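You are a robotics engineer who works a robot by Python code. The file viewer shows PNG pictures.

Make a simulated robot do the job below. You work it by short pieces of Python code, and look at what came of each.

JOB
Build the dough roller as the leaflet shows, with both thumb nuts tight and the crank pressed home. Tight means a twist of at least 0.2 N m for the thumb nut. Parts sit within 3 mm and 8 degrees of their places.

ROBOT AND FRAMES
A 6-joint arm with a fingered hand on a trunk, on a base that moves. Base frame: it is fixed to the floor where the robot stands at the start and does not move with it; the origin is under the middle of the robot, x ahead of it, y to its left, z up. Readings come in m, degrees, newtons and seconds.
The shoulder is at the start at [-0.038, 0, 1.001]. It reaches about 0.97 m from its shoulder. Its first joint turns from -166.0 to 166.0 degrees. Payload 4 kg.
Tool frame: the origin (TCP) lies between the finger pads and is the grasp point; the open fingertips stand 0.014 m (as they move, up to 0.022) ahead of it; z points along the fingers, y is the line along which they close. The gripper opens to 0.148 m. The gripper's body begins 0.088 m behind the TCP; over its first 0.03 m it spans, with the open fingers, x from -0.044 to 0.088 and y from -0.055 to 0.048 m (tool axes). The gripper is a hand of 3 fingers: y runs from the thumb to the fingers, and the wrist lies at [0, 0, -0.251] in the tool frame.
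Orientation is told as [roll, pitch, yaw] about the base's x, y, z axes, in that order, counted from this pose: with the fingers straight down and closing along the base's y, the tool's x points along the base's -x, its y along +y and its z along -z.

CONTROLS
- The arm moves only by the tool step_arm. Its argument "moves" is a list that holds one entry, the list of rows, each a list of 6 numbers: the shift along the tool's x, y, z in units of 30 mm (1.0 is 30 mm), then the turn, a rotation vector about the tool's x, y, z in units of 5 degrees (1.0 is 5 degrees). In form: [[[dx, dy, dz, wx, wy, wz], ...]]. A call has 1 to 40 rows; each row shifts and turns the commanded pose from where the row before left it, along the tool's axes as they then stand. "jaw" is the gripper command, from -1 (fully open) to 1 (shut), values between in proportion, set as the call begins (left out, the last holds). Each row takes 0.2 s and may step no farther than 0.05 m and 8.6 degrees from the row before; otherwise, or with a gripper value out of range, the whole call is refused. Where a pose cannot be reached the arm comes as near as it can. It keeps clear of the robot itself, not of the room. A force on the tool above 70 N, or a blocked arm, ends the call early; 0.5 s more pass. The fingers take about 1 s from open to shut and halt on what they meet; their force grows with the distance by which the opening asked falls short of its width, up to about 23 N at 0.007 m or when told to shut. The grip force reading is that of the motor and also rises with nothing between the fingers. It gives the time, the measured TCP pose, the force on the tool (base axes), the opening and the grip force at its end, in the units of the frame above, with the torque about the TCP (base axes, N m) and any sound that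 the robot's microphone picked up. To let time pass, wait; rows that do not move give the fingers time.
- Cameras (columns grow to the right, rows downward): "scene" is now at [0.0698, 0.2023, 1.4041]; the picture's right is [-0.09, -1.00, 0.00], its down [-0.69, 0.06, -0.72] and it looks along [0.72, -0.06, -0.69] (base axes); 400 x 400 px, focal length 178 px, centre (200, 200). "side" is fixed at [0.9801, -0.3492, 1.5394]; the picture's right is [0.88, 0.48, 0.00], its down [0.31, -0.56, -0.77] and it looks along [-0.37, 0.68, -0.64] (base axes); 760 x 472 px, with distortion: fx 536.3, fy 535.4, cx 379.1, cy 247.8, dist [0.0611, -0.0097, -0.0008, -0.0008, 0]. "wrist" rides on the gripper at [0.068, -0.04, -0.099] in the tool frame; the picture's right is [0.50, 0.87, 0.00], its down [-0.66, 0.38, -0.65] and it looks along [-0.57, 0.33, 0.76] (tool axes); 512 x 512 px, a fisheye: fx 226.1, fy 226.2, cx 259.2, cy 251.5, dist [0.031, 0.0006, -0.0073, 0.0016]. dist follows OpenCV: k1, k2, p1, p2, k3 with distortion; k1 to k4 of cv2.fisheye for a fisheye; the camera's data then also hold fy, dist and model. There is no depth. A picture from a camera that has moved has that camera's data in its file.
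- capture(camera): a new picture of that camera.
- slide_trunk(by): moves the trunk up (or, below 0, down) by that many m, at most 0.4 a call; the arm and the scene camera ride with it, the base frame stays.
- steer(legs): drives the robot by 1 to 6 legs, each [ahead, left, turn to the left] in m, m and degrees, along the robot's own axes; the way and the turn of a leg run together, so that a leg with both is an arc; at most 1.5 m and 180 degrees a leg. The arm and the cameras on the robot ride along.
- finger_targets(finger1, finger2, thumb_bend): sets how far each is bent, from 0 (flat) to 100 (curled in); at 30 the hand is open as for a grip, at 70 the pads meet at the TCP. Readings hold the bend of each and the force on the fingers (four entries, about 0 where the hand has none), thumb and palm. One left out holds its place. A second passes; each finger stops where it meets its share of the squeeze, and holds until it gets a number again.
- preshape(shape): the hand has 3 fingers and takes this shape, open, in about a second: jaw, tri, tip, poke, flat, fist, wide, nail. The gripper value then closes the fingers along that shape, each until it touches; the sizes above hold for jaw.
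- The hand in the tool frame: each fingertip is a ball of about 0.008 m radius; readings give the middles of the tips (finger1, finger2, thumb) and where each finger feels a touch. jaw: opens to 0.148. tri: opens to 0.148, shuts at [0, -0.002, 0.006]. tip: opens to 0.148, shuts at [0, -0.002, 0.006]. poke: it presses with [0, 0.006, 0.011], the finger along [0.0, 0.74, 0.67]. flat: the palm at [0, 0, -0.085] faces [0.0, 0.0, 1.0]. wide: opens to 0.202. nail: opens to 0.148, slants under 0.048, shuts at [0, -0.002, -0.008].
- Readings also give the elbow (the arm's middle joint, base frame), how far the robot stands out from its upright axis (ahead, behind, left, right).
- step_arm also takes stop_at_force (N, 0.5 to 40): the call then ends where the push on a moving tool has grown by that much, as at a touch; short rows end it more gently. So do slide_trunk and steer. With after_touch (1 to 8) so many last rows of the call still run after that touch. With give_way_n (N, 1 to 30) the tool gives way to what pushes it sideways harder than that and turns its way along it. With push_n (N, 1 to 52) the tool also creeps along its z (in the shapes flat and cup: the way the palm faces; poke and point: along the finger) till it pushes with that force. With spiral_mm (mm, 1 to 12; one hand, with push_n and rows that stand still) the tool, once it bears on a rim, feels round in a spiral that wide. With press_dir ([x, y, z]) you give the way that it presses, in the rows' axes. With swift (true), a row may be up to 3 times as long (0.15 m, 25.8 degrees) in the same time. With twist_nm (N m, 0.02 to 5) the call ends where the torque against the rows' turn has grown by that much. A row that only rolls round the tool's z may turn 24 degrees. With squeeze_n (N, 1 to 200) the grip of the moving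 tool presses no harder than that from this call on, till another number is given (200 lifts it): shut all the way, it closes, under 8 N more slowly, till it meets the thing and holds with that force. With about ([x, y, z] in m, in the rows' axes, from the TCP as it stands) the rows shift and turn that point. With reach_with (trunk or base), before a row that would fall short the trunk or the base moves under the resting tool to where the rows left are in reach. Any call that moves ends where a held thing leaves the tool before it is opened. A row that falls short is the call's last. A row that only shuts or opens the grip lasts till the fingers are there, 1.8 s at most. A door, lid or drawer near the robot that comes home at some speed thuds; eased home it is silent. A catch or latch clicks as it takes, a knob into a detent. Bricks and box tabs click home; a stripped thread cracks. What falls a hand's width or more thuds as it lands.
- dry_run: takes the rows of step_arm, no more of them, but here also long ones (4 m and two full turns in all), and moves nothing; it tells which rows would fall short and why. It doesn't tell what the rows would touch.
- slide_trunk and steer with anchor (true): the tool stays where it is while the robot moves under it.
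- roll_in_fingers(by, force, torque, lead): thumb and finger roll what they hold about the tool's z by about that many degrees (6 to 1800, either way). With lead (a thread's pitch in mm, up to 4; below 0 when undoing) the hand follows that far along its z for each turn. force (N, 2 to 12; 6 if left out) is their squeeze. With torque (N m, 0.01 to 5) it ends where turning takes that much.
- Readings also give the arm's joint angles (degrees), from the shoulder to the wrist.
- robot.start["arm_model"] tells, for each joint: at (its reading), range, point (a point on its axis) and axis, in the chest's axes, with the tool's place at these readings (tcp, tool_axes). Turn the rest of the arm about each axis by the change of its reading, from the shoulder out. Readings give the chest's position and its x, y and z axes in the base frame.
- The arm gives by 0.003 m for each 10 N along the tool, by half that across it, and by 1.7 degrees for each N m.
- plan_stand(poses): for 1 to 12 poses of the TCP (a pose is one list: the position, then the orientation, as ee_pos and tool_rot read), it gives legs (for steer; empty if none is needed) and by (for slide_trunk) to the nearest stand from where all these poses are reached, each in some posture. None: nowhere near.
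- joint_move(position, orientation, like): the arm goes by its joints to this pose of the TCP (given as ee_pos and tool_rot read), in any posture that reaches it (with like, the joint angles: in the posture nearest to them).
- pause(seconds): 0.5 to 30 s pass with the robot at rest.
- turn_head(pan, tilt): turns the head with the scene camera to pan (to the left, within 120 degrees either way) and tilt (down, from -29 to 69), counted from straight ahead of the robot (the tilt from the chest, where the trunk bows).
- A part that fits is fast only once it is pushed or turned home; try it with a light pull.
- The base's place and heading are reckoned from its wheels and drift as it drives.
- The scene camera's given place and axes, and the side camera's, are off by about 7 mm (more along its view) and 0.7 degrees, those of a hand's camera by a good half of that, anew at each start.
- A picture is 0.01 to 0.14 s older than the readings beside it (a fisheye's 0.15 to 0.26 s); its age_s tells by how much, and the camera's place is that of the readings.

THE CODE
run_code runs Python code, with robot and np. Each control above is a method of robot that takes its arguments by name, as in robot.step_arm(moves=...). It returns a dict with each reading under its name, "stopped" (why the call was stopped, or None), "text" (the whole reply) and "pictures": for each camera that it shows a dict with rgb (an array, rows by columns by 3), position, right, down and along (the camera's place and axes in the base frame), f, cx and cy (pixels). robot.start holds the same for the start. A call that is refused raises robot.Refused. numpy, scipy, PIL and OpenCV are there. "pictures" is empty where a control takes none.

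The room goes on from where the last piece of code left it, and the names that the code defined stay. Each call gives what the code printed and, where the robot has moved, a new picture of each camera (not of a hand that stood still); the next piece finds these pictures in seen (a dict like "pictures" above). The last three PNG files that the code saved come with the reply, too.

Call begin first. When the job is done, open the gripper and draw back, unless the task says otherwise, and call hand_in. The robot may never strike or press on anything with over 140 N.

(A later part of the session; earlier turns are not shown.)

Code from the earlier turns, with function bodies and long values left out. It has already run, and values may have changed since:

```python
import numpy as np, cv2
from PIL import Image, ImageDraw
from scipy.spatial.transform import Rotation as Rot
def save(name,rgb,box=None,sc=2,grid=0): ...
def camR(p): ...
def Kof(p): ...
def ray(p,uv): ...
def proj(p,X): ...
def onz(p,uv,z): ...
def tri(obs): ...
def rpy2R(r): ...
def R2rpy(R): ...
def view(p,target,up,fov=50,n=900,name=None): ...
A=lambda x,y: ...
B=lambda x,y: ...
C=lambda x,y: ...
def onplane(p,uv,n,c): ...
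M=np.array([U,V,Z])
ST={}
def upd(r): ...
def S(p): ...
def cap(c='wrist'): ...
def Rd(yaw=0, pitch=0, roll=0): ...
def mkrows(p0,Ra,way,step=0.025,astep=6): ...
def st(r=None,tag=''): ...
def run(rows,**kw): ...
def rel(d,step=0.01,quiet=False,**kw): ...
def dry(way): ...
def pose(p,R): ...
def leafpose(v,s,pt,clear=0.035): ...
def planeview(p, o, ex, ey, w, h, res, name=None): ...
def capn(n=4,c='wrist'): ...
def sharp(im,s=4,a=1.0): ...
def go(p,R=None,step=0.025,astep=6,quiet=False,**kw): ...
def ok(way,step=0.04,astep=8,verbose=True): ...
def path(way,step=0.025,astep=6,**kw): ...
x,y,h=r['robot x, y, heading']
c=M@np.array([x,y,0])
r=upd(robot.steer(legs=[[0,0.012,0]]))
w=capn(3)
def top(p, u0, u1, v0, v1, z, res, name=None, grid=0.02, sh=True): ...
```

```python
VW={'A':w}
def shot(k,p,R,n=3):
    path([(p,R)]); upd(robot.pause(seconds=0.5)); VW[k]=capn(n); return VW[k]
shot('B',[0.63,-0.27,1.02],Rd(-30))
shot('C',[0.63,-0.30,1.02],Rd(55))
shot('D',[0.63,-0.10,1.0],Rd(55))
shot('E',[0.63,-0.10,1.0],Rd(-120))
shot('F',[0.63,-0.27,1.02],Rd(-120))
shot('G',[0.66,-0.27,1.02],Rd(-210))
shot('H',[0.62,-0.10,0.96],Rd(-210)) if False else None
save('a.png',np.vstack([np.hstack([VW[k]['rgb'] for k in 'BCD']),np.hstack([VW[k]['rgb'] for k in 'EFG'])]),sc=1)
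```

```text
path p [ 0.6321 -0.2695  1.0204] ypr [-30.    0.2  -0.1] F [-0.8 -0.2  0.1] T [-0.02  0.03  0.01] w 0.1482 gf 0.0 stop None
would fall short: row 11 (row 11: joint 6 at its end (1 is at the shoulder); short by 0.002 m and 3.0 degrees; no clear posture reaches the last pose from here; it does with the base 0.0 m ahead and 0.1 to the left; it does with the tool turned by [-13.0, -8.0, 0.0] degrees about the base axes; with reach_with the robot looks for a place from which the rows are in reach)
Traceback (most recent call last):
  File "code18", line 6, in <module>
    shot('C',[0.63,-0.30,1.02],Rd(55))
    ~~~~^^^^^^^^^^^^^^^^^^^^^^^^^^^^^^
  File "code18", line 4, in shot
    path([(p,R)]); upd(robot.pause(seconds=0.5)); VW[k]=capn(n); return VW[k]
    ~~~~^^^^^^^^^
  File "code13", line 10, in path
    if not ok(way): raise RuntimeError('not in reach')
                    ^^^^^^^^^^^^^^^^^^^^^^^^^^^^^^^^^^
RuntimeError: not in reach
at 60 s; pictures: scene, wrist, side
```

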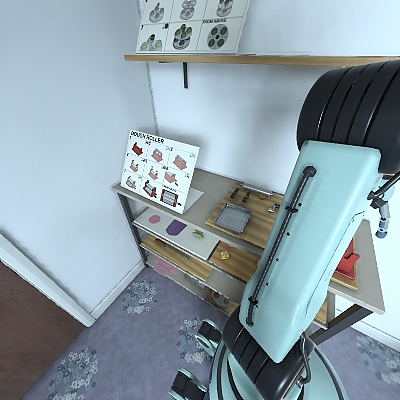

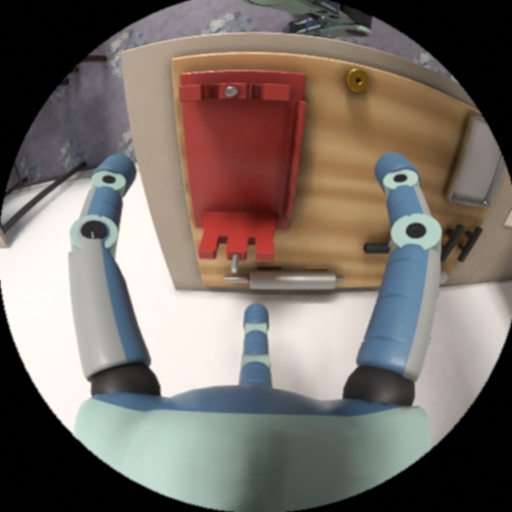

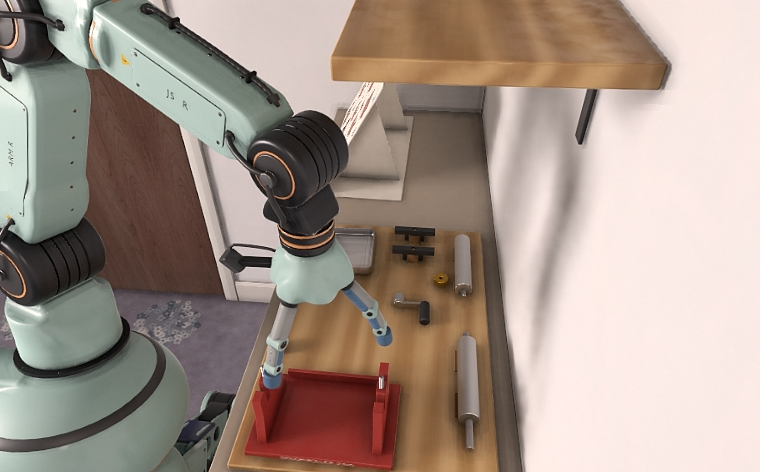

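```python
shot('C',[0.65,-0.30,1.02],Rd(40))
shot('D',[0.62,-0.10,1.0],Rd(40))
shot('E',[0.62,-0.12,1.0],Rd(-120))
shot('F',[0.63,-0.30,1.02],Rd(-120))
shot('G',[0.64,-0.28,1.02],Rd(-210))
save('a.png',np.vstack([np.hstack([VW[k]['rgb'] for k in 'BCD']),np.hstack([VW[k]['rgb'] for k in 'EFG'])]),sc=1)
```

```text
path p [ 0.6498 -0.3     1.021 ] ypr [39.9  0.4 -0. ] F [-0.  -0.1 -0.4] T [ 0.01 -0.    0.01] w 0.1482 gf 0.0 stop None
path p [ 0.6198 -0.1009  0.9995] ypr [40.3 -0.2 -0.4] F [0.1 0.5 1.2] T [ 0.02 -0.03  0.01] w 0.1482 gf 0.0 stop None
path p [ 0.6185 -0.1191  0.9995] ypr [-120.4   -0.     0.2] F [ 0.1 -0.3  0. ] T [-0.02  0.01  0.01] w 0.1482 gf 0.1 stop None
path p [ 0.6315 -0.2978  1.0199] ypr [-119.7    0.    -0. ] F [ 0.2 -1.1  0.3] T [-0.03  0.    0.  ] w 0.1482 gf 0.0 stop None
path p [ 0.6413 -0.2815  1.0195] ypr [150.1   0.4   0.2] F [0.1 0.7 0.2] T [0.01 0.02 0.02] w 0.1482 gf 0.0 stop None
at 79 s; pictures: scene, wrist, side, a.png
```

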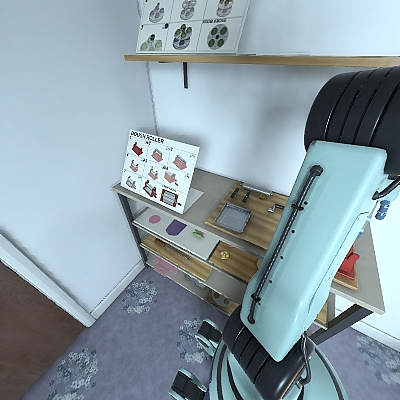

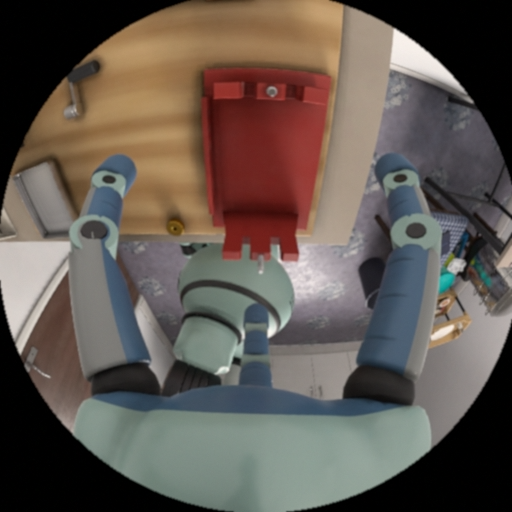

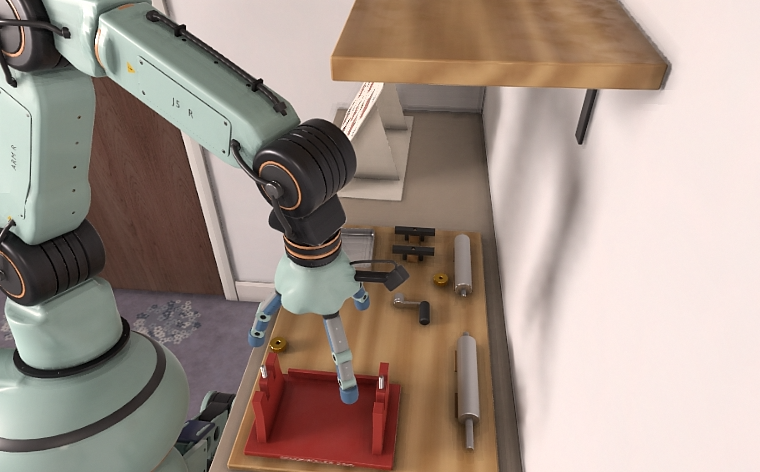

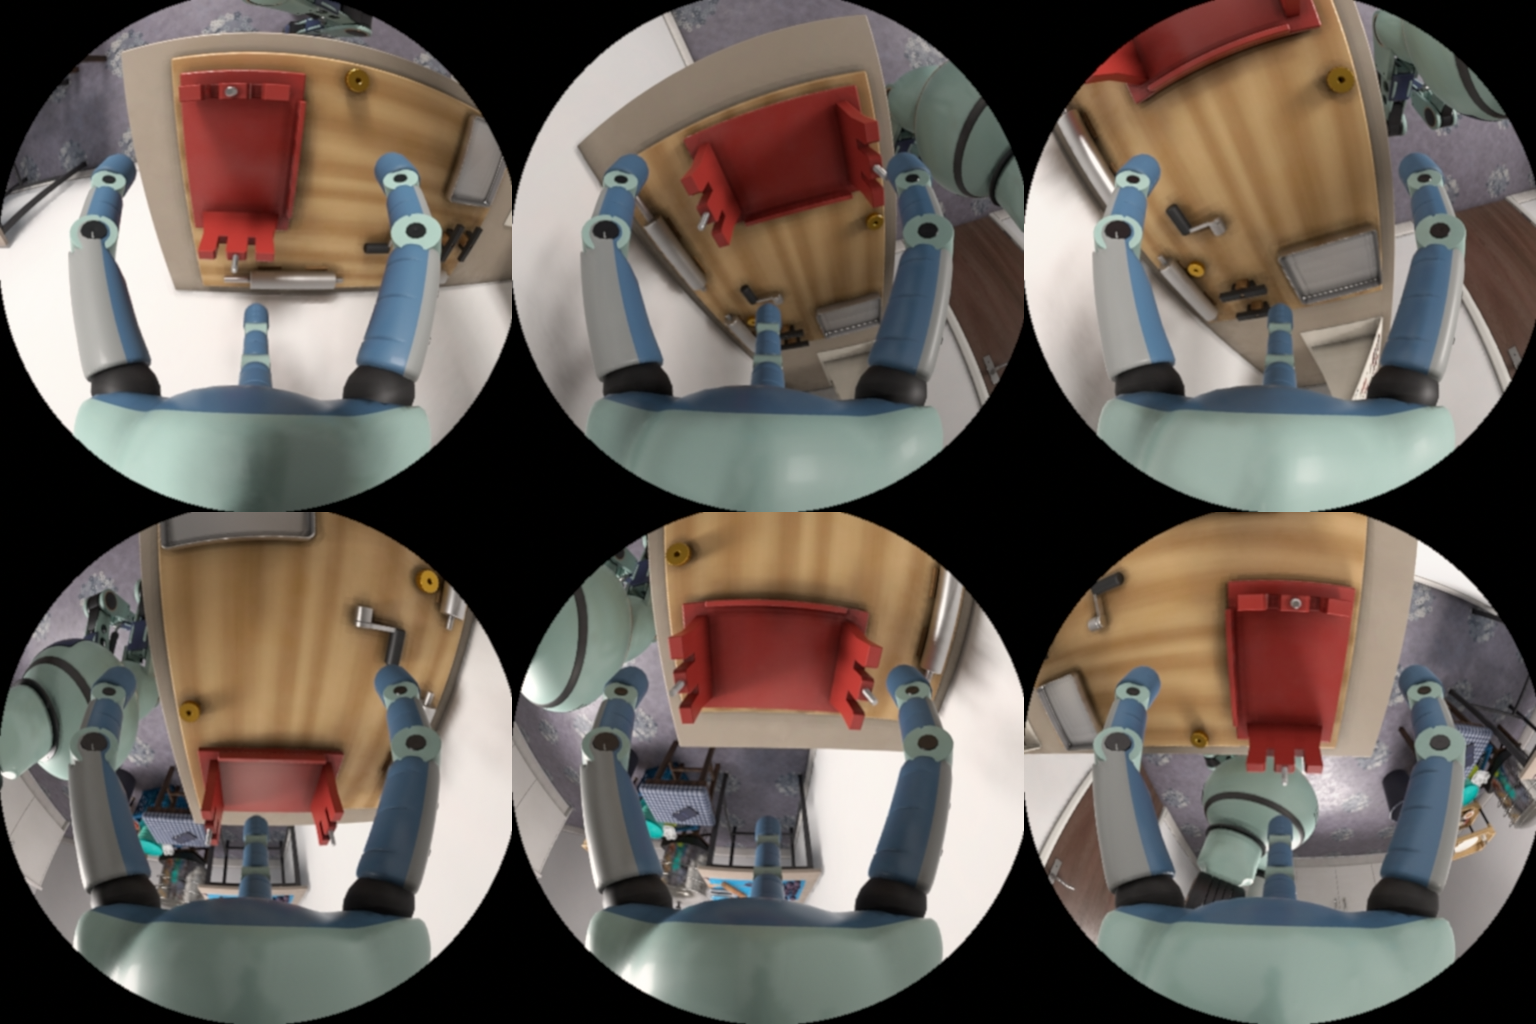

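```python
import pickle
def crop(k,box,sc=5,name='a.png',p=None):
    p=p or VW[k]
    im=cv2.resize(p['rgb'][box[1]:box[3],box[0]:box[2]],None,fx=sc,fy=sc,interpolation=cv2.INTER_CUBIC)
    im=sharp(im,sc*1.2,1.0); Image.fromarray(im).save(name); return im
crop('B',(160,40,380,290),5,'a.png');crop('G',(160,50,380,300),5,'b.png');crop('F',(140,20,400,240),5,'c.png');
```

```text
at 79 s; pictures: a.png, b.png, c.png
```

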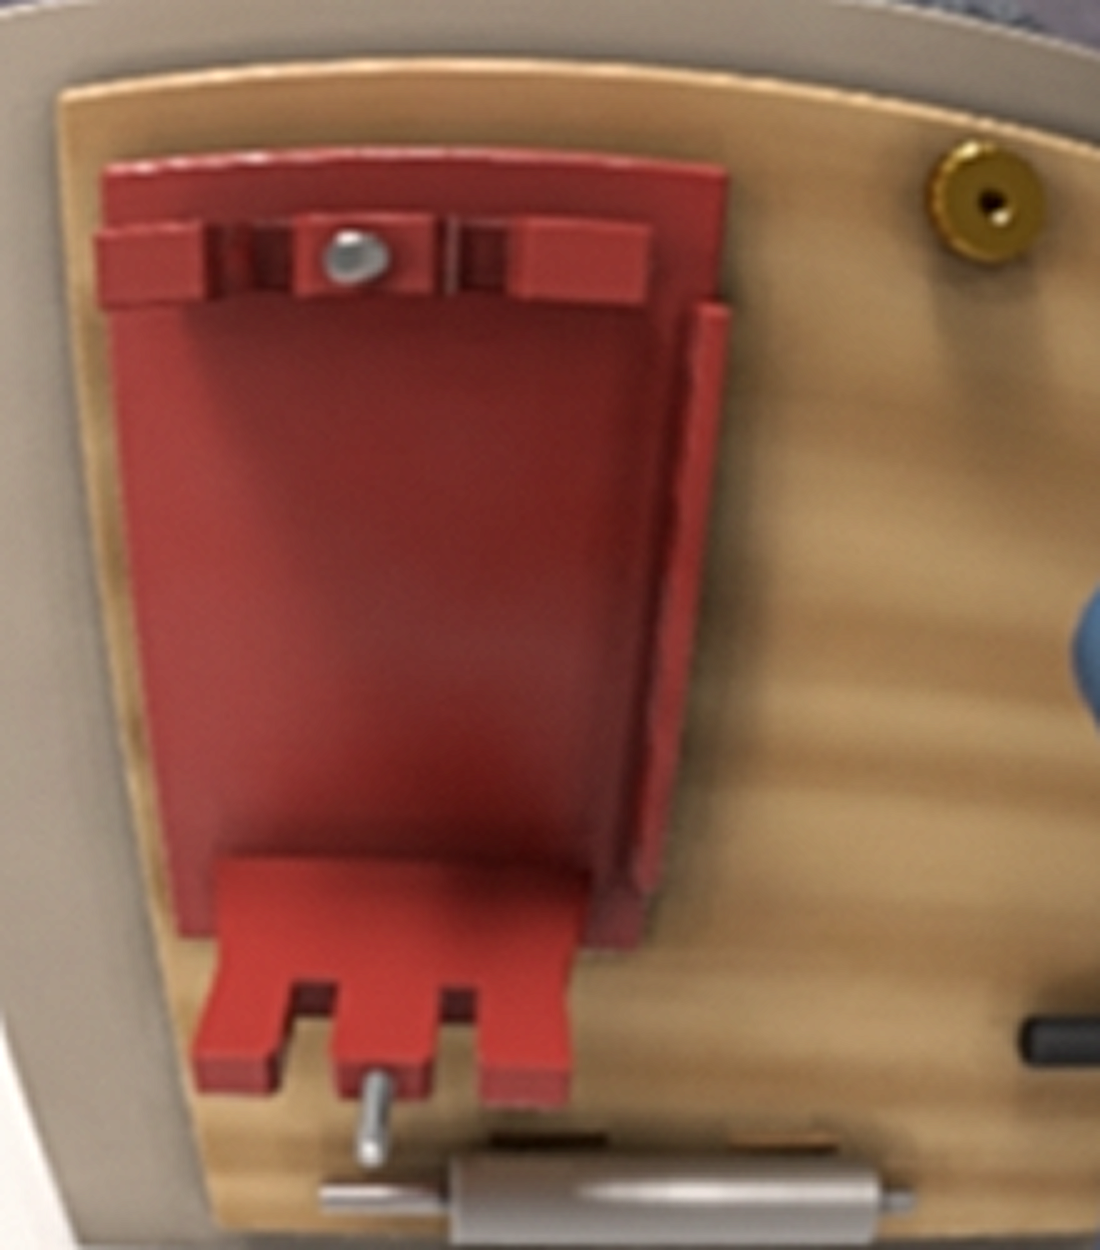

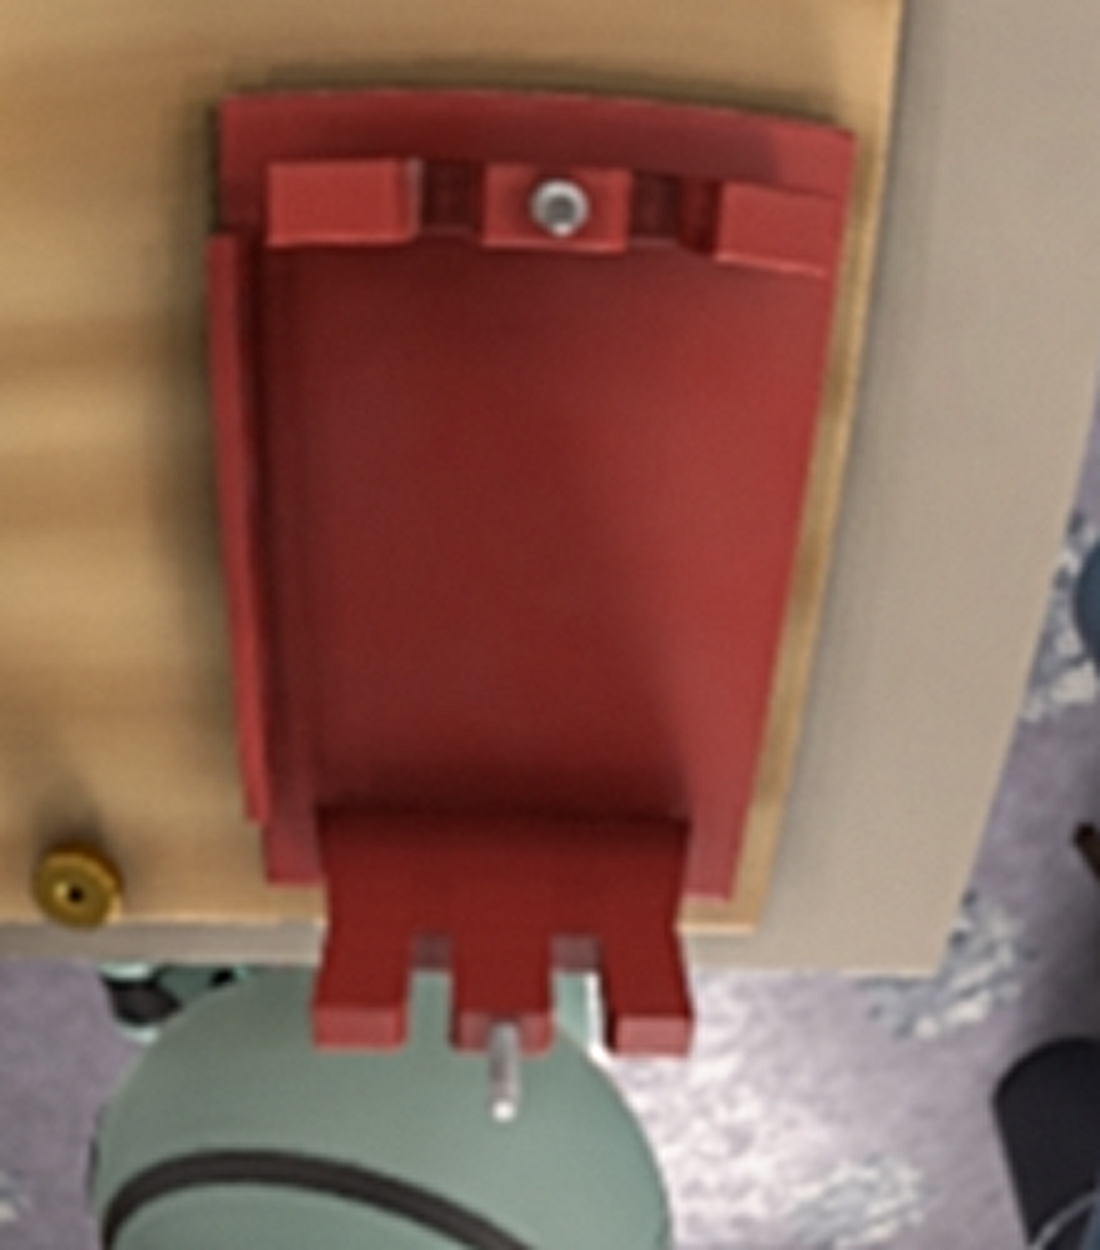

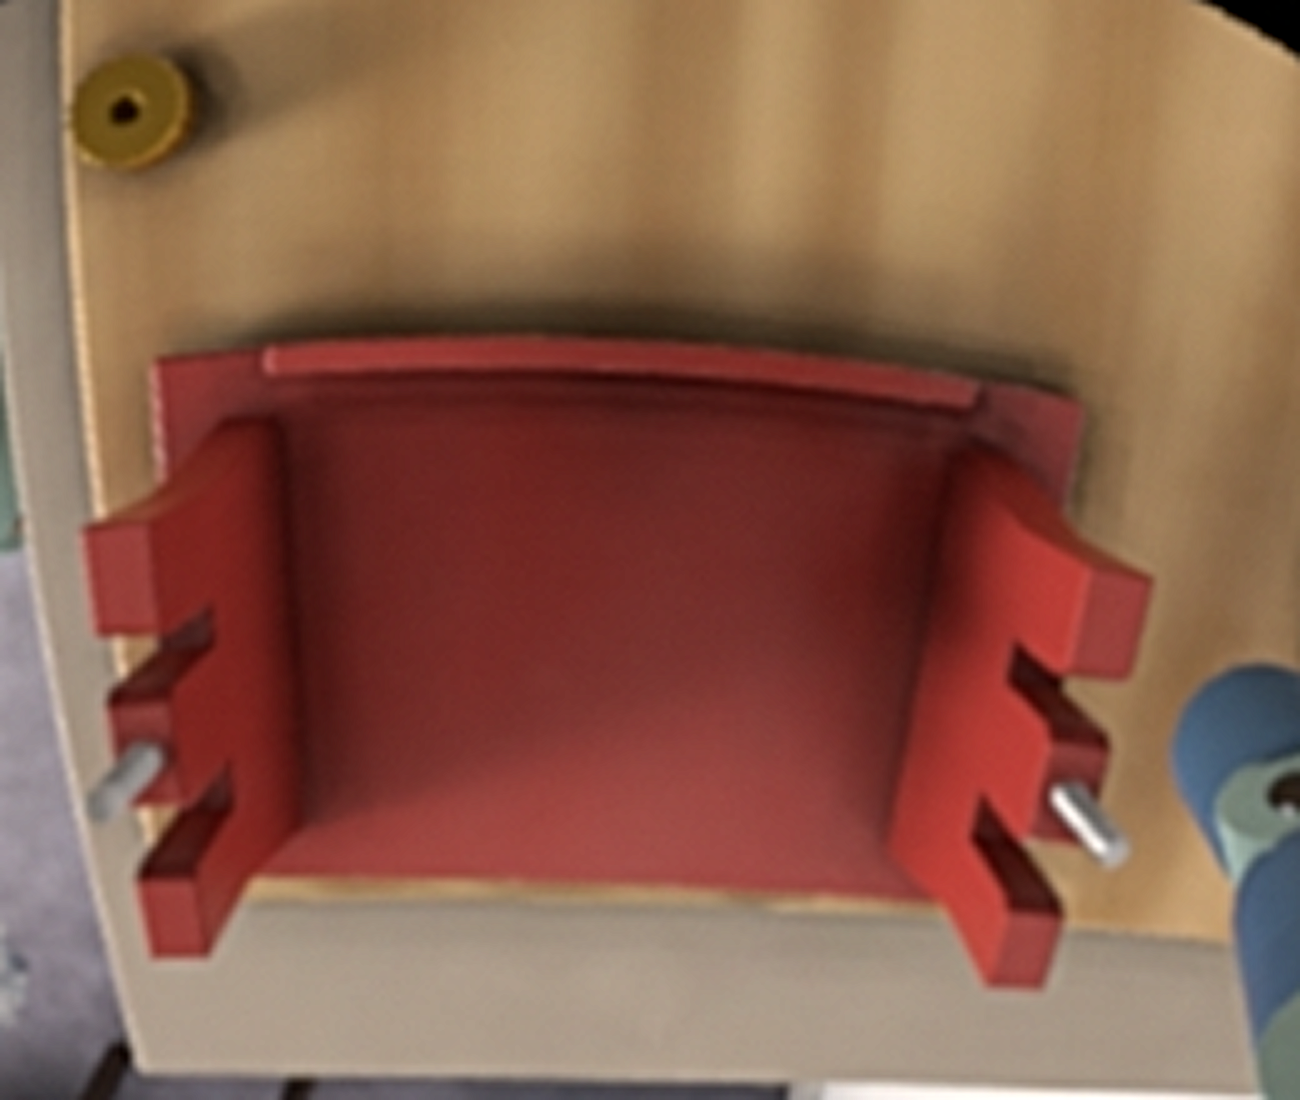

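```python
crop('C',(150,55,400,265),5,'a.png');crop('A',(40,100,340,320),4,'b.png');crop('E',(160,180,360,345),6,'c.png');
```

```text
at 79 s; pictures: a.png, b.png, c.png
```

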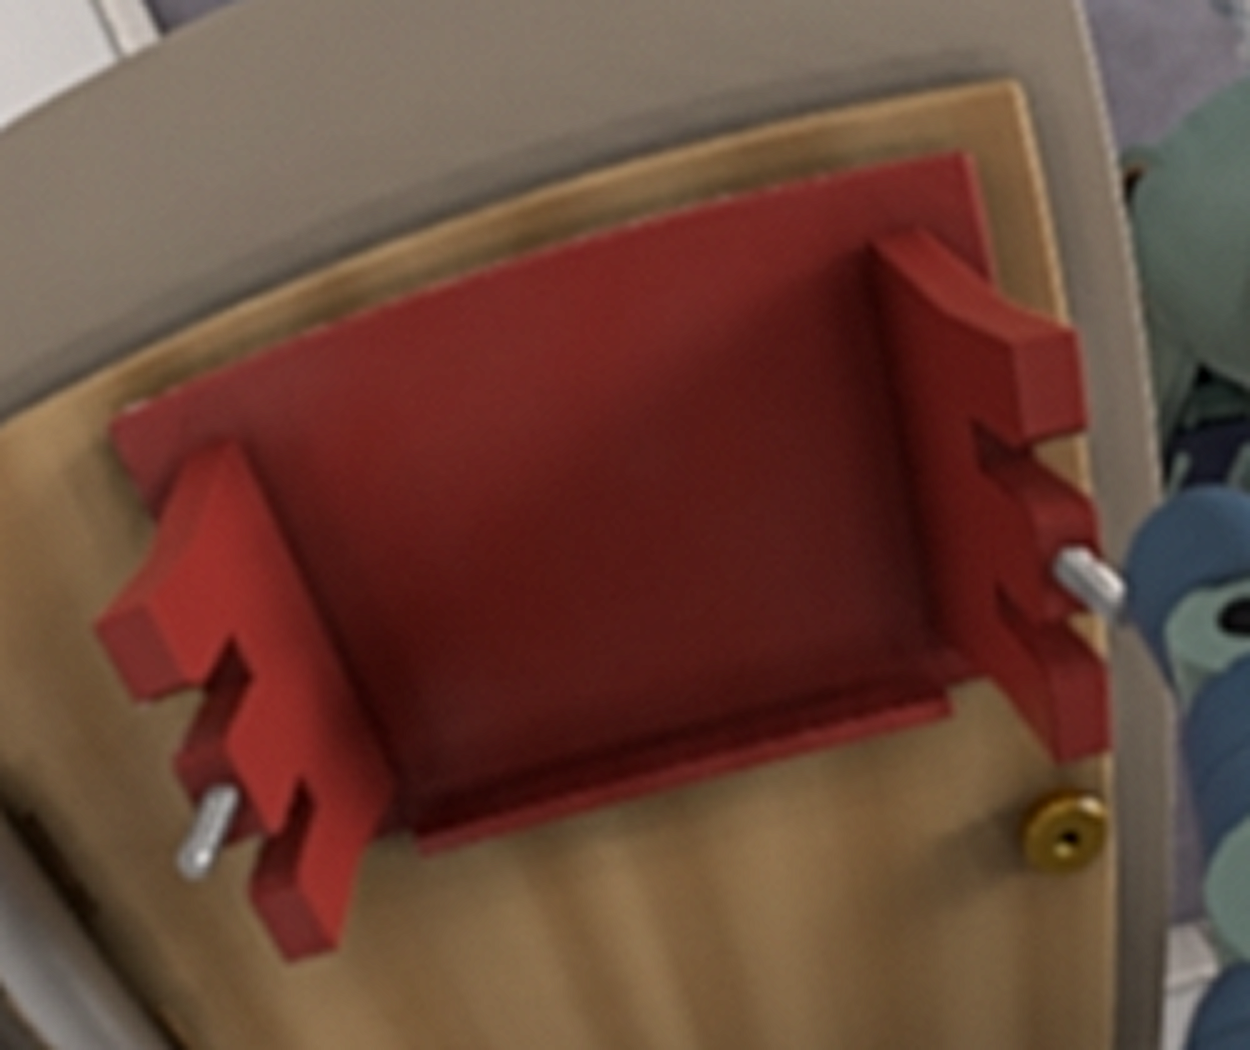

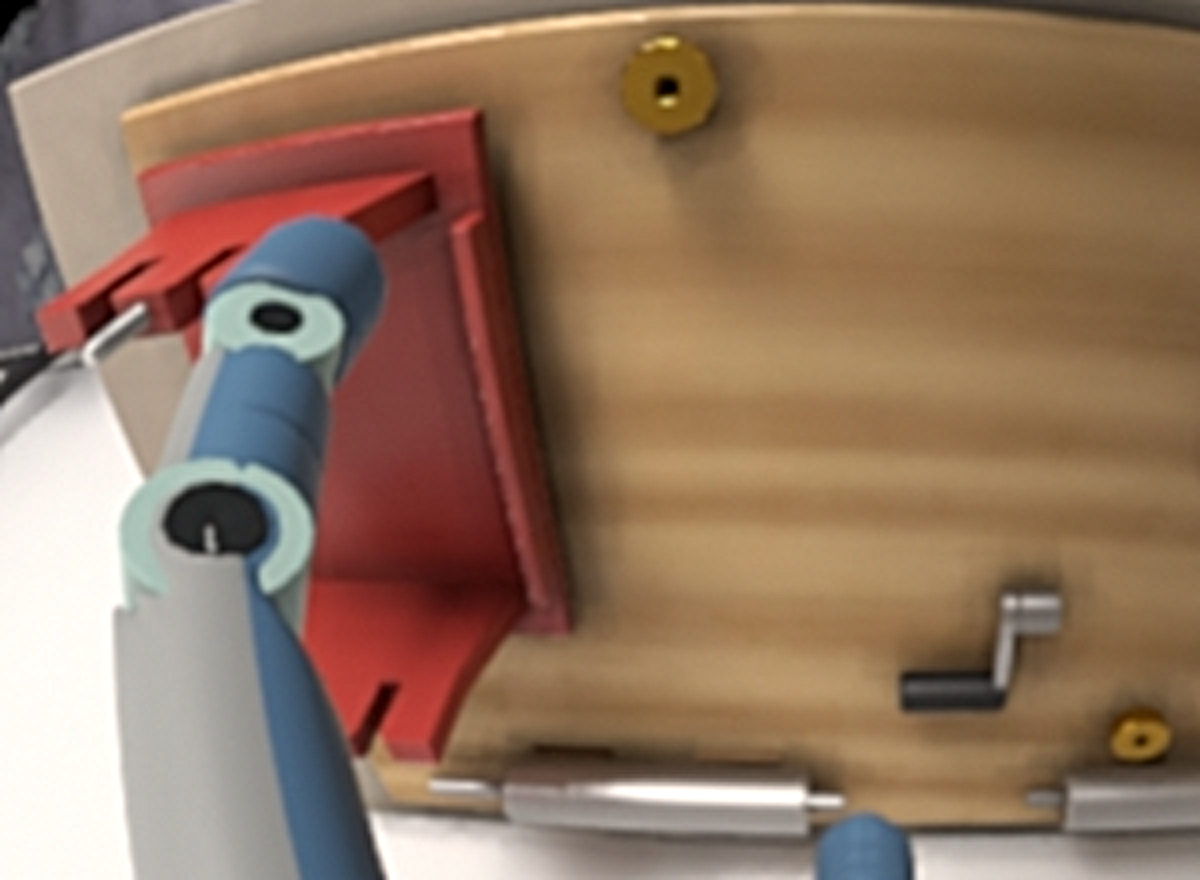

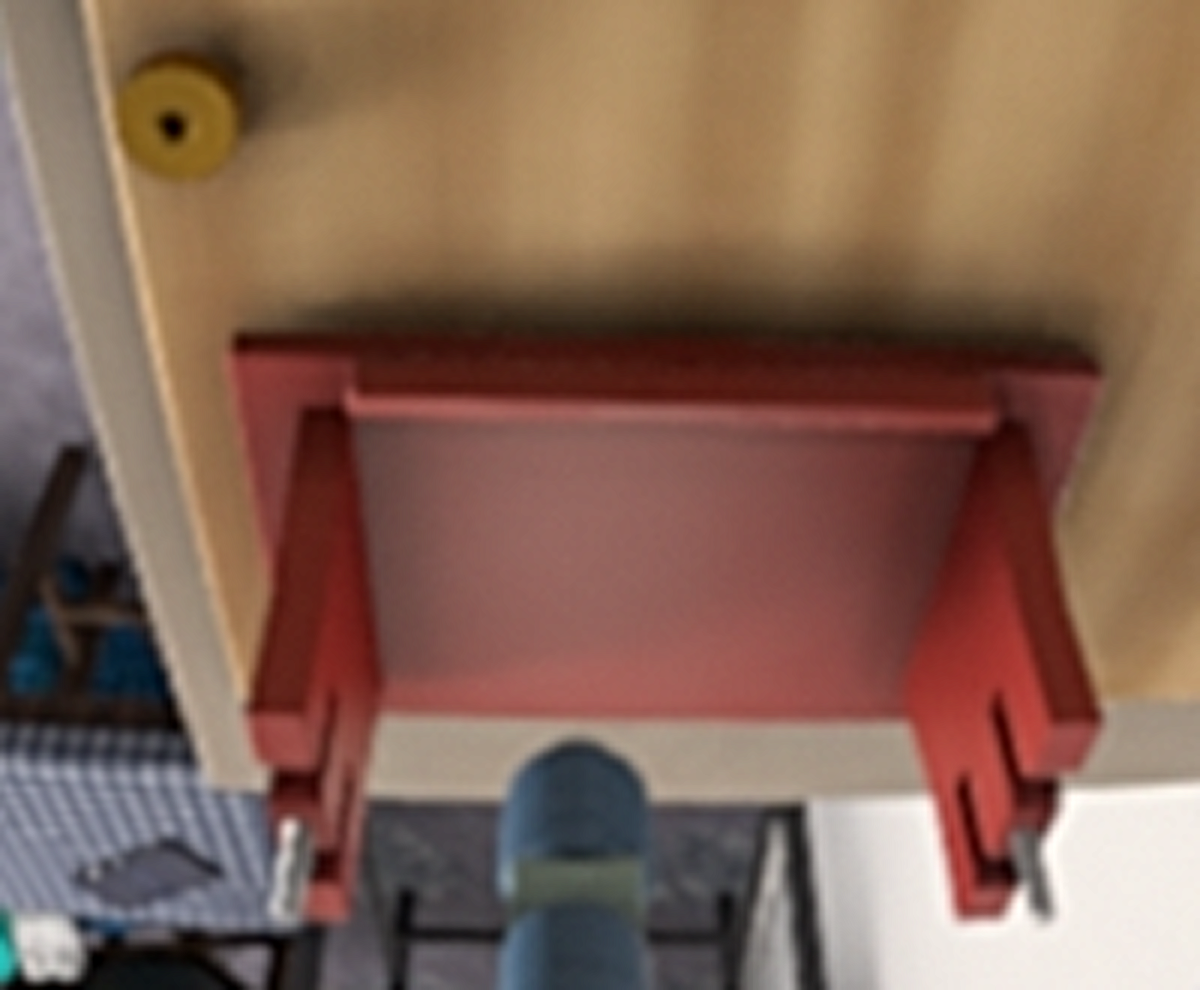

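```python
from scipy.optimize import least_squares
BX={'B':(160,40,5),'G':(160,50,5),'F':(140,20,5),'C':(150,55,5),'A':(40,100,4),'E':(160,180,6)}
raw={
'B':{'p--':(105,168),'p-+':(726,172),'p+-':(178,937),'p++':(640,947),'o--':(97,233),'i--':(103,305),'o-+':(652,226),'i-+':(645,301),'i+-':(195,1057),'o+-':(198,1092),'i++':(570,1070),'o++':(568,1105),'s-0':(352,257),'s+0':(370,1152),'nut1':(993,205),'bnf':(60,97)},
'G':{'p++':(221,100),'p+-':(855,133),'p-+':(268,884),'p--':(732,899),'o++':(268,165),'i++':(270,245),'o+-':(840,200),'i+-':(826,276),'i-+':(313,1008),'o-+':(316,1046),'i--':(693,1017),'o--':(690,1054),'s+0':(560,207),'s-0':(504,1108),'nut1':(74,893),'bnf':(755,932)},
'F':{'p-+':(155,360),'p++':(1083,403),'o-+':(85,529),'i-+':(150,518),'o--':(152,955),'i--':(207,955),'i++':(1090,567),'o++':(1152,579),'i+-':(988,988),'o+-':(1043,989),'s-0':(104,803),'s+0':(1112,848),'nut1':(124,110)},
'C':{'p--':(968,152),'p+-':(110,425),'i--':(1014,343),'o--':(1075,330),'i-+':(1058,763),'o-+':(1112,750),'o+-':(96,627),'i+-':(148,603),'o++':(287,963),'i++':(337,950),'s-0':(1112,597),'s+0':(194,864),'nut1':(1068,837),'bnf':(1018,82)},
'A':{'p--':(138,178),'p-+':(478,111),'p++':(568,633),'s-0':(90,355),'nut1':(667,90),'bnf':(123,115),'o++':(436,759)},
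'E':{'p-+':(232,352),'p++':(1101,377),'o-+':(250,712),'i-+':(304,712),'i++':(1052,722),'o++':(1101,722),'s-0':(284,912),'s+0':(1043,910),'nut1':(173,126)}}
def px(b,xy): return np.array([b[0]+(xy[0]+.5)/b[2]-.5,b[1]+(xy[1]+.5)/b[2]-.5])
OBS=[(k,n,px(BX[k],xy)) for k in raw for n,xy in raw[k].items()]
def corr(p,cal,dv=None):
    q=dict(p); Rt=p['Rt']; Rc=camR(p); pos=p['position']+Rt@cal[:3]
    Rc=Rt@Rot.from_rotvec(cal[3:6]).as_matrix()@Rt.T@Rc
    if dv is not None:
        dR=Rot.from_rotvec(dv[3:]).as_matrix(); pos=p['tcp']+dv[:3]+dR@(pos-p['tcp']); Rc=dR@Rc
    q['position']=pos; q['right'],q['down'],q['along']=Rc.T; return q
def fpt(n,fp,dim):
    a,b,zp,xi,xo,yc,zt,zs=dim
    sx={'+':1,'-':-1,'0':0}[n[1]]; sy={'+':1,'-':-1,'0':0}[n[2]]
    l={'p':(a*sx,b*sy,zp),'i':(xi*sx,yc*sy,zt),'o':(xo*sx,yc*sy,zt),'s':((xi+xo)/2*sx,0,zs)}[n[0]]
    c,s_=np.cos(fp[2]),np.sin(fp[2]); return np.array([fp[0]+c*l[0]-s_*l[1],fp[1]+s_*l[0]+c*l[1],l[2]])
keys=list(raw)
def res(x,sp,sr):
    cal=x[:6];fp=x[6:9];dim=x[9:17];pts={'nut1':x[17:20],'bnf':x[20:23]};dv=x[23:].reshape(-1,6)
    cams={k:corr(VW[k],cal,dv[i]) for i,k in enumerate(keys)}
    o=[(proj(cams[k],pts[n] if n in pts else fpt(n,fp,dim))-uv)/0.4 for k,n,uv in OBS]
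    return np.r_[np.ravel(o),cal[:3]/0.004,cal[3:]/0.007,(dv/np.array([sp]*3+[sr]*3)).ravel()]
x0=np.r_[np.zeros(6),0.635,-0.295,-0.02,0.1,0.065,0.86,0.075,0.087,0.04,0.95,0.975,0.537,-0.17,0.865,0.51,-0.365,0.852,np.zeros(36)]
for sp,sr in [(1e-6,1e-6),(0.0005,0.002)]:
    f=least_squares(res,x0,args=(sp,sr),x_scale=1e-3); x=f.x
    e=f.fun[:2*len(OBS)]*0.4
    print('rms',e.std(),'cal',x[:3],np.degrees(x[3:6]),'\nframe',x[6:8],np.degrees(x[8]),'dim',x[9:17],'\npts',x[17:23])
    print('sd',np.sqrt(np.diag(np.linalg.inv(f.jac.T@f.jac)))[:23])
dv=x[23:].reshape(-1,6); print(np.c_[dv[:,:3]*1000,np.degrees(dv[:,3:])])
for (k,n,uv),ee in zip(OBS,e.reshape(-1,2)):
    if np.hypot(*ee)>0.7: print(k,n,ee)
```

```text
rms 0.6403821400931086 cal [-0.001   0.0028 -0.0061] [-0.2664 -0.1406 -0.2687] 
frame [ 0.6366 -0.2877] -1.8859855480951442 dim [0.0991 0.0644 0.8713 0.0726 0.0836 0.0397 0.9517 0.9721] 
pts [ 0.5381 -0.163   0.8729  0.5148 -0.3617  0.8581]
sd [0.0002 0.0002 0.0038 0.0009 0.001  0.0008 0.0001 0.0001 0.001  0.0002 0.0001 0.0039 0.0001 0.0001 0.0001 0.0038 0.0038 0.0002 0.0002 0.0039 0.0004 0.0004
 0.0039]
rms 0.4579747070333797 cal [-0.0008  0.0034 -0.0004] [-0.2097 -0.209  -0.0655] 
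frame [ 0.6365 -0.2878] -2.0864109613452206 dim [0.099  0.0642 0.866  0.0725 0.0835 0.0396 0.9464 0.9668] 
pts [ 0.5384 -0.1628  0.8678  0.5148 -0.3609  0.8534]
sd [0.0005 0.0004 0.004  0.0013 0.0015 0.0028 0.0003 0.0003 0.0029 0.0003 0.0002 0.0041 0.0003 0.0003 0.0001 0.0041 0.004  0.0005 0.0005 0.0041 0.0007 0.0007
 0.0042]
[[ 0.4522 -0.2182 -0.1804  0.0134  0.0737  0.0331]
 [ 0.9371  0.1463 -0.0181 -0.0433  0.1153 -0.0318]
 [-0.6263 -0.1645  0.324   0.0253  0.0613  0.0029]
 [-0.5406  0.236  -0.5159 -0.055   0.0721 -0.1259]
 [-0.1672  0.4936  0.1322 -0.0283 -0.0609  0.0939]
 [-0.0551 -0.4931  0.2583 -0.0175  0.0123  0.0301]]
B i+- [-0.5536 -0.435 ]
B i++ [ 0.4015 -0.6781]
G i++ [ 0.1216 -0.9933]
G o+- [-0.9421 -0.2384]
G i+- [-0.0369 -0.919 ]
G i-- [0.5179 0.6889]
G o-- [-0.5074  0.9191]
C i-- [-0.8217 -0.4311]
C s-0 [1.6244 2.2376]
C s+0 [ 0.517  -0.5513]
A p-- [ 0.0057 -1.0434]
A p-+ [-1.1239  0.7941]
A s-0 [ 0.7744 -0.7137]
A o++ [0.4954 1.0587]
E s-0 [ 0.88  -0.464]
at 79 s; pictures: none, as the robot has not moved
```

```python
CAL=x[:6].copy(); FP=x[6:9].copy(); DIM=x[9:17].copy()
path([([0.63,-0.15,1.02],Rd(-120)),([0.63,-0.08,0.98],Rd(-30))])
r=upd(robot.step_arm(moves=[[[0]*6]],jaw=1,squeeze_n=5)); st(); print(r['fingertips'],r['bend'])
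go([0.63,-0.08,0.885],Rd(-30)); 
r=go([0.63,-0.08,0.855],Rd(-30),step=0.001,stop_at_force=2.5); print(r['text'])
r=upd(robot.pause(seconds=0.6)); st(); 
VW['T']=capn(2)
```

```text
path p [ 0.6303 -0.0809  0.9816] ypr [-29.9  -0.5  -0.4] F [ 0.5 -0.3  1.7] T [-0.01 -0.03  0.04] w 0.1482 gf 0.0 stop None
 p [ 0.6303 -0.0814  0.9814] ypr [-30.   -0.5  -0.3] F [ 0.2  0.4 -0.1] T [0.02 0.02 0.  ] w 0.048 gf 0.0 stop None
    {'mean force': [0.03, -0.03, 0.1]}
[[0.0071, 0.0019, 0.006], [-0.0053, 0.0021, 0.0057], [-0.0006, -0.0613, 0.0056]] [70.0, 70.0, 43.0]
go p [ 0.6306 -0.0799  0.8824] ypr [-30.1   0.    0.1] F [-0.8 -0.5  0. ] T [-0.04 -0.02  0.02] w 0.0219 gf 0.1 stop None
go p [ 0.6278 -0.0798  0.8701] ypr [-30.1  -0.1   0.1] F [ 0.4 -0.5  0.4] T [-0.01 -0.01  0.  ] w 0.0 gf 5.4 stop stopped in row 16: the force on the tool changed by as much as was asked; the commanded pose now lies on the row's line, as far along as the tool got
    {'stopped in row 16': "the force on the tool changed by as much as was asked; the commanded pose now lies on the row's line, as far along as the tool got"}
clock: 96.0
ee_pos: [0.6082, 0.175, 0.8701]
tool_rot: [0.1, 0.0, -6.8]
force: [0.6, -0.3, 0.4]
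ft_torque: [-0.01, -0.01, 0.0]
gripper_width: 0.0
gripper_force: 5.4
shape: jaw
bend: [70.0, 70.0, 70.0]
finger forces: [0.0, 0.0, 0.0, 0.1, 0.0, 0.0]
fingertips: [[0.0064, 0.0033, 0.0071], [-0.0057, 0.0023, 0.007], [-0.0005, -0.0086, 0.0061]]
joint angles: [86.7, 19.3, 0.0, 115.0, 15.9, 46.2, -67.7]
elbow: [0.3475, 0.0896, 1.3308]
joints allow a turn about the tool's z of: [240.0, -100.0]
trunk travel left (down, up): [-0.15, 0.167]
robot x, y, heading: [0.2148, -0.0071, 113.3]
stands out: [0.26, 0.316, 0.35, 0.484]
chest position: [0.2428, -0.0676, 1.0065]
chest axes: [[-0.3877, 0.9007, -0.196], [-0.9185, -0.3953, 0.0], [-0.0775, 0.1801, 0.9806]]
head pan, tilt: [-60.0, 40.0]
stopped in row 16: the force on the tool changed by as much as was asked; the commanded pose now lies on the row's line, as far along as the tool got
 p [ 0.6279 -0.0799  0.8701] ypr [-30.1   0.    0.1] F [-0.1  0.5  1.4] T [ 0.02 -0.02  0.02] w 0.0 gf 4.5 stop None
    {'mean force': [0.12, -0.12, 0.98]}
at 97 s; pictures: scene, wrist, side
```

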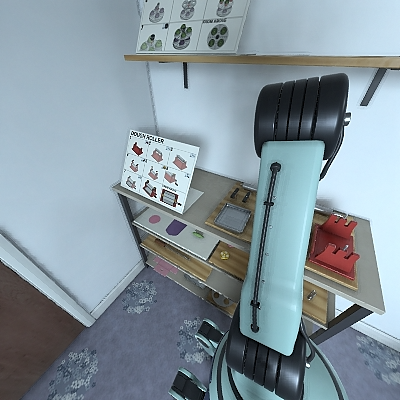

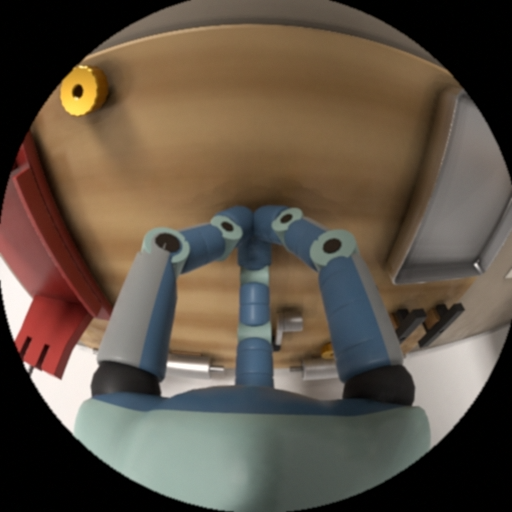

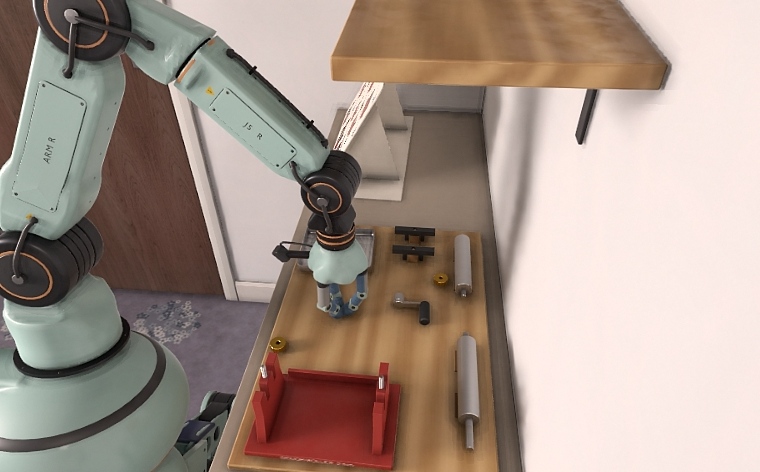

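```python
go([0.63,-0.08,0.93],Rd(-30),jaw=-1,squeeze_n=200)
for i in range(2): upd(robot.pause(seconds=0.5)); st()
for d in [(0.001,0,0),(0.001,0,0),(0.001,0,0),(-0.001,0,0),(-0.001,0,0),(0,0.001,0),(0,0.001,0),(0,-0.001,0),(0,-0.001,0),(0,0,0),(0,0,0)]:
    p0=ST['p'].copy(); r=run(mkrows(ST['p'],ST['R'],[(ST['p']+d,None)])); print(d,np.round((ST['p']-p0)*1000,1),r['tool_rot'],r['clock'])
shot('H',[0.78,0.06,0.94],Rd(-30))
shot('I',[0.76,-0.06,0.93],Rd(-120))
shot('J',[0.76,0.06,0.94],Rd(-120))
crop('H',(130,30,390,280),5,'a.png');crop('I',(130,30,390,280),5,'b.png');crop('J',(130,30,390,280),5,'c.png');
```

```text
go p [ 0.6307 -0.0799  0.9295] ypr [-30.1  -0.1   0.1] F [0.  0.5 0.6] T [ 0.01  0.02 -0.03] w 0.1478 gf 0.1 stop None
 p [ 0.6309 -0.0798  0.9294] ypr [-30.1  -0.1   0.1] F [-0.  -1.1  0.5] T [-0.01  0.03 -0.02] w 0.1478 gf 0.1 stop None
    {'mean force': [-0.18, -0.16, -0.48]}
 p [ 0.6308 -0.0798  0.9293] ypr [-30.1   0.    0.1] F [-0.7 -1.  -0.1] T [-0.01  0.    0.03] w 0.1478 gf 0.0 stop None
    {'mean force': [0.02, 0.09, -0.36]}
(0.001, 0, 0) [1.8 0.2 0.6] [0.1, 0.1, -6.8] 99.3
(0.001, 0, 0) [0.4 1.5 0.4] [0.1, 0.1, -6.8] 99.7
(0.001, 0, 0) [ 2.  -0.2 -0.4] [0.1, 0.1, -6.8] 100.2
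(-0.001, 0, 0) [-0.9 -1.4  0. ] [0.1, 0.0, -6.8] 100.6
(-0.001, 0, 0) [-0.6  1.2 -0.5] [0.1, 0.0, -6.8] 101.0
(0, 0.001, 0) [ 0.1 -0.   0. ] [0.1, 0.0, -6.8] 101.3
(0, 0.001, 0) [-0.1  1.7 -0.3] [0.1, 0.0, -6.8] 101.9
(0, -0.001, 0) [ 0.1 -0.6  1.3] [0.1, 0.1, -6.8] 102.4
(0, -0.001, 0) [-0.6 -3.8 -0.4] [0.1, 0.0, -6.8] 103.1
(0, 0, 0) [ 0.   0.1 -0.1] [0.1, 0.0, -6.8] 103.3
(0, 0, 0) [0. 0. 0.] [0.1, 0.0, -6.8] 103.6
path p [0.7798 0.0617 0.9394] ypr [-30.1   0.1  -0. ] F [-0.7 -0.2  0.4] T [-0.03 -0.02  0.02] w 0.1478 gf 0.1 stop None
path p [ 0.7602 -0.0593  0.9304] ypr [-120.1    0.2    0.1] F [-0.7 -0.1 -0.8] T [ 0.02 -0.01 -0.01] w 0.1478 gf 0.1 stop None
path p [0.7612 0.0613 0.9375] ypr [-120.     0.2   -0.1] F [-0.7  0.7 -0.6] T [-0.01 -0.01  0.03] w 0.1478 gf 0.1 stop None
at 112 s; pictures: scene, wrist, side, a.png, b.png, c.png
```

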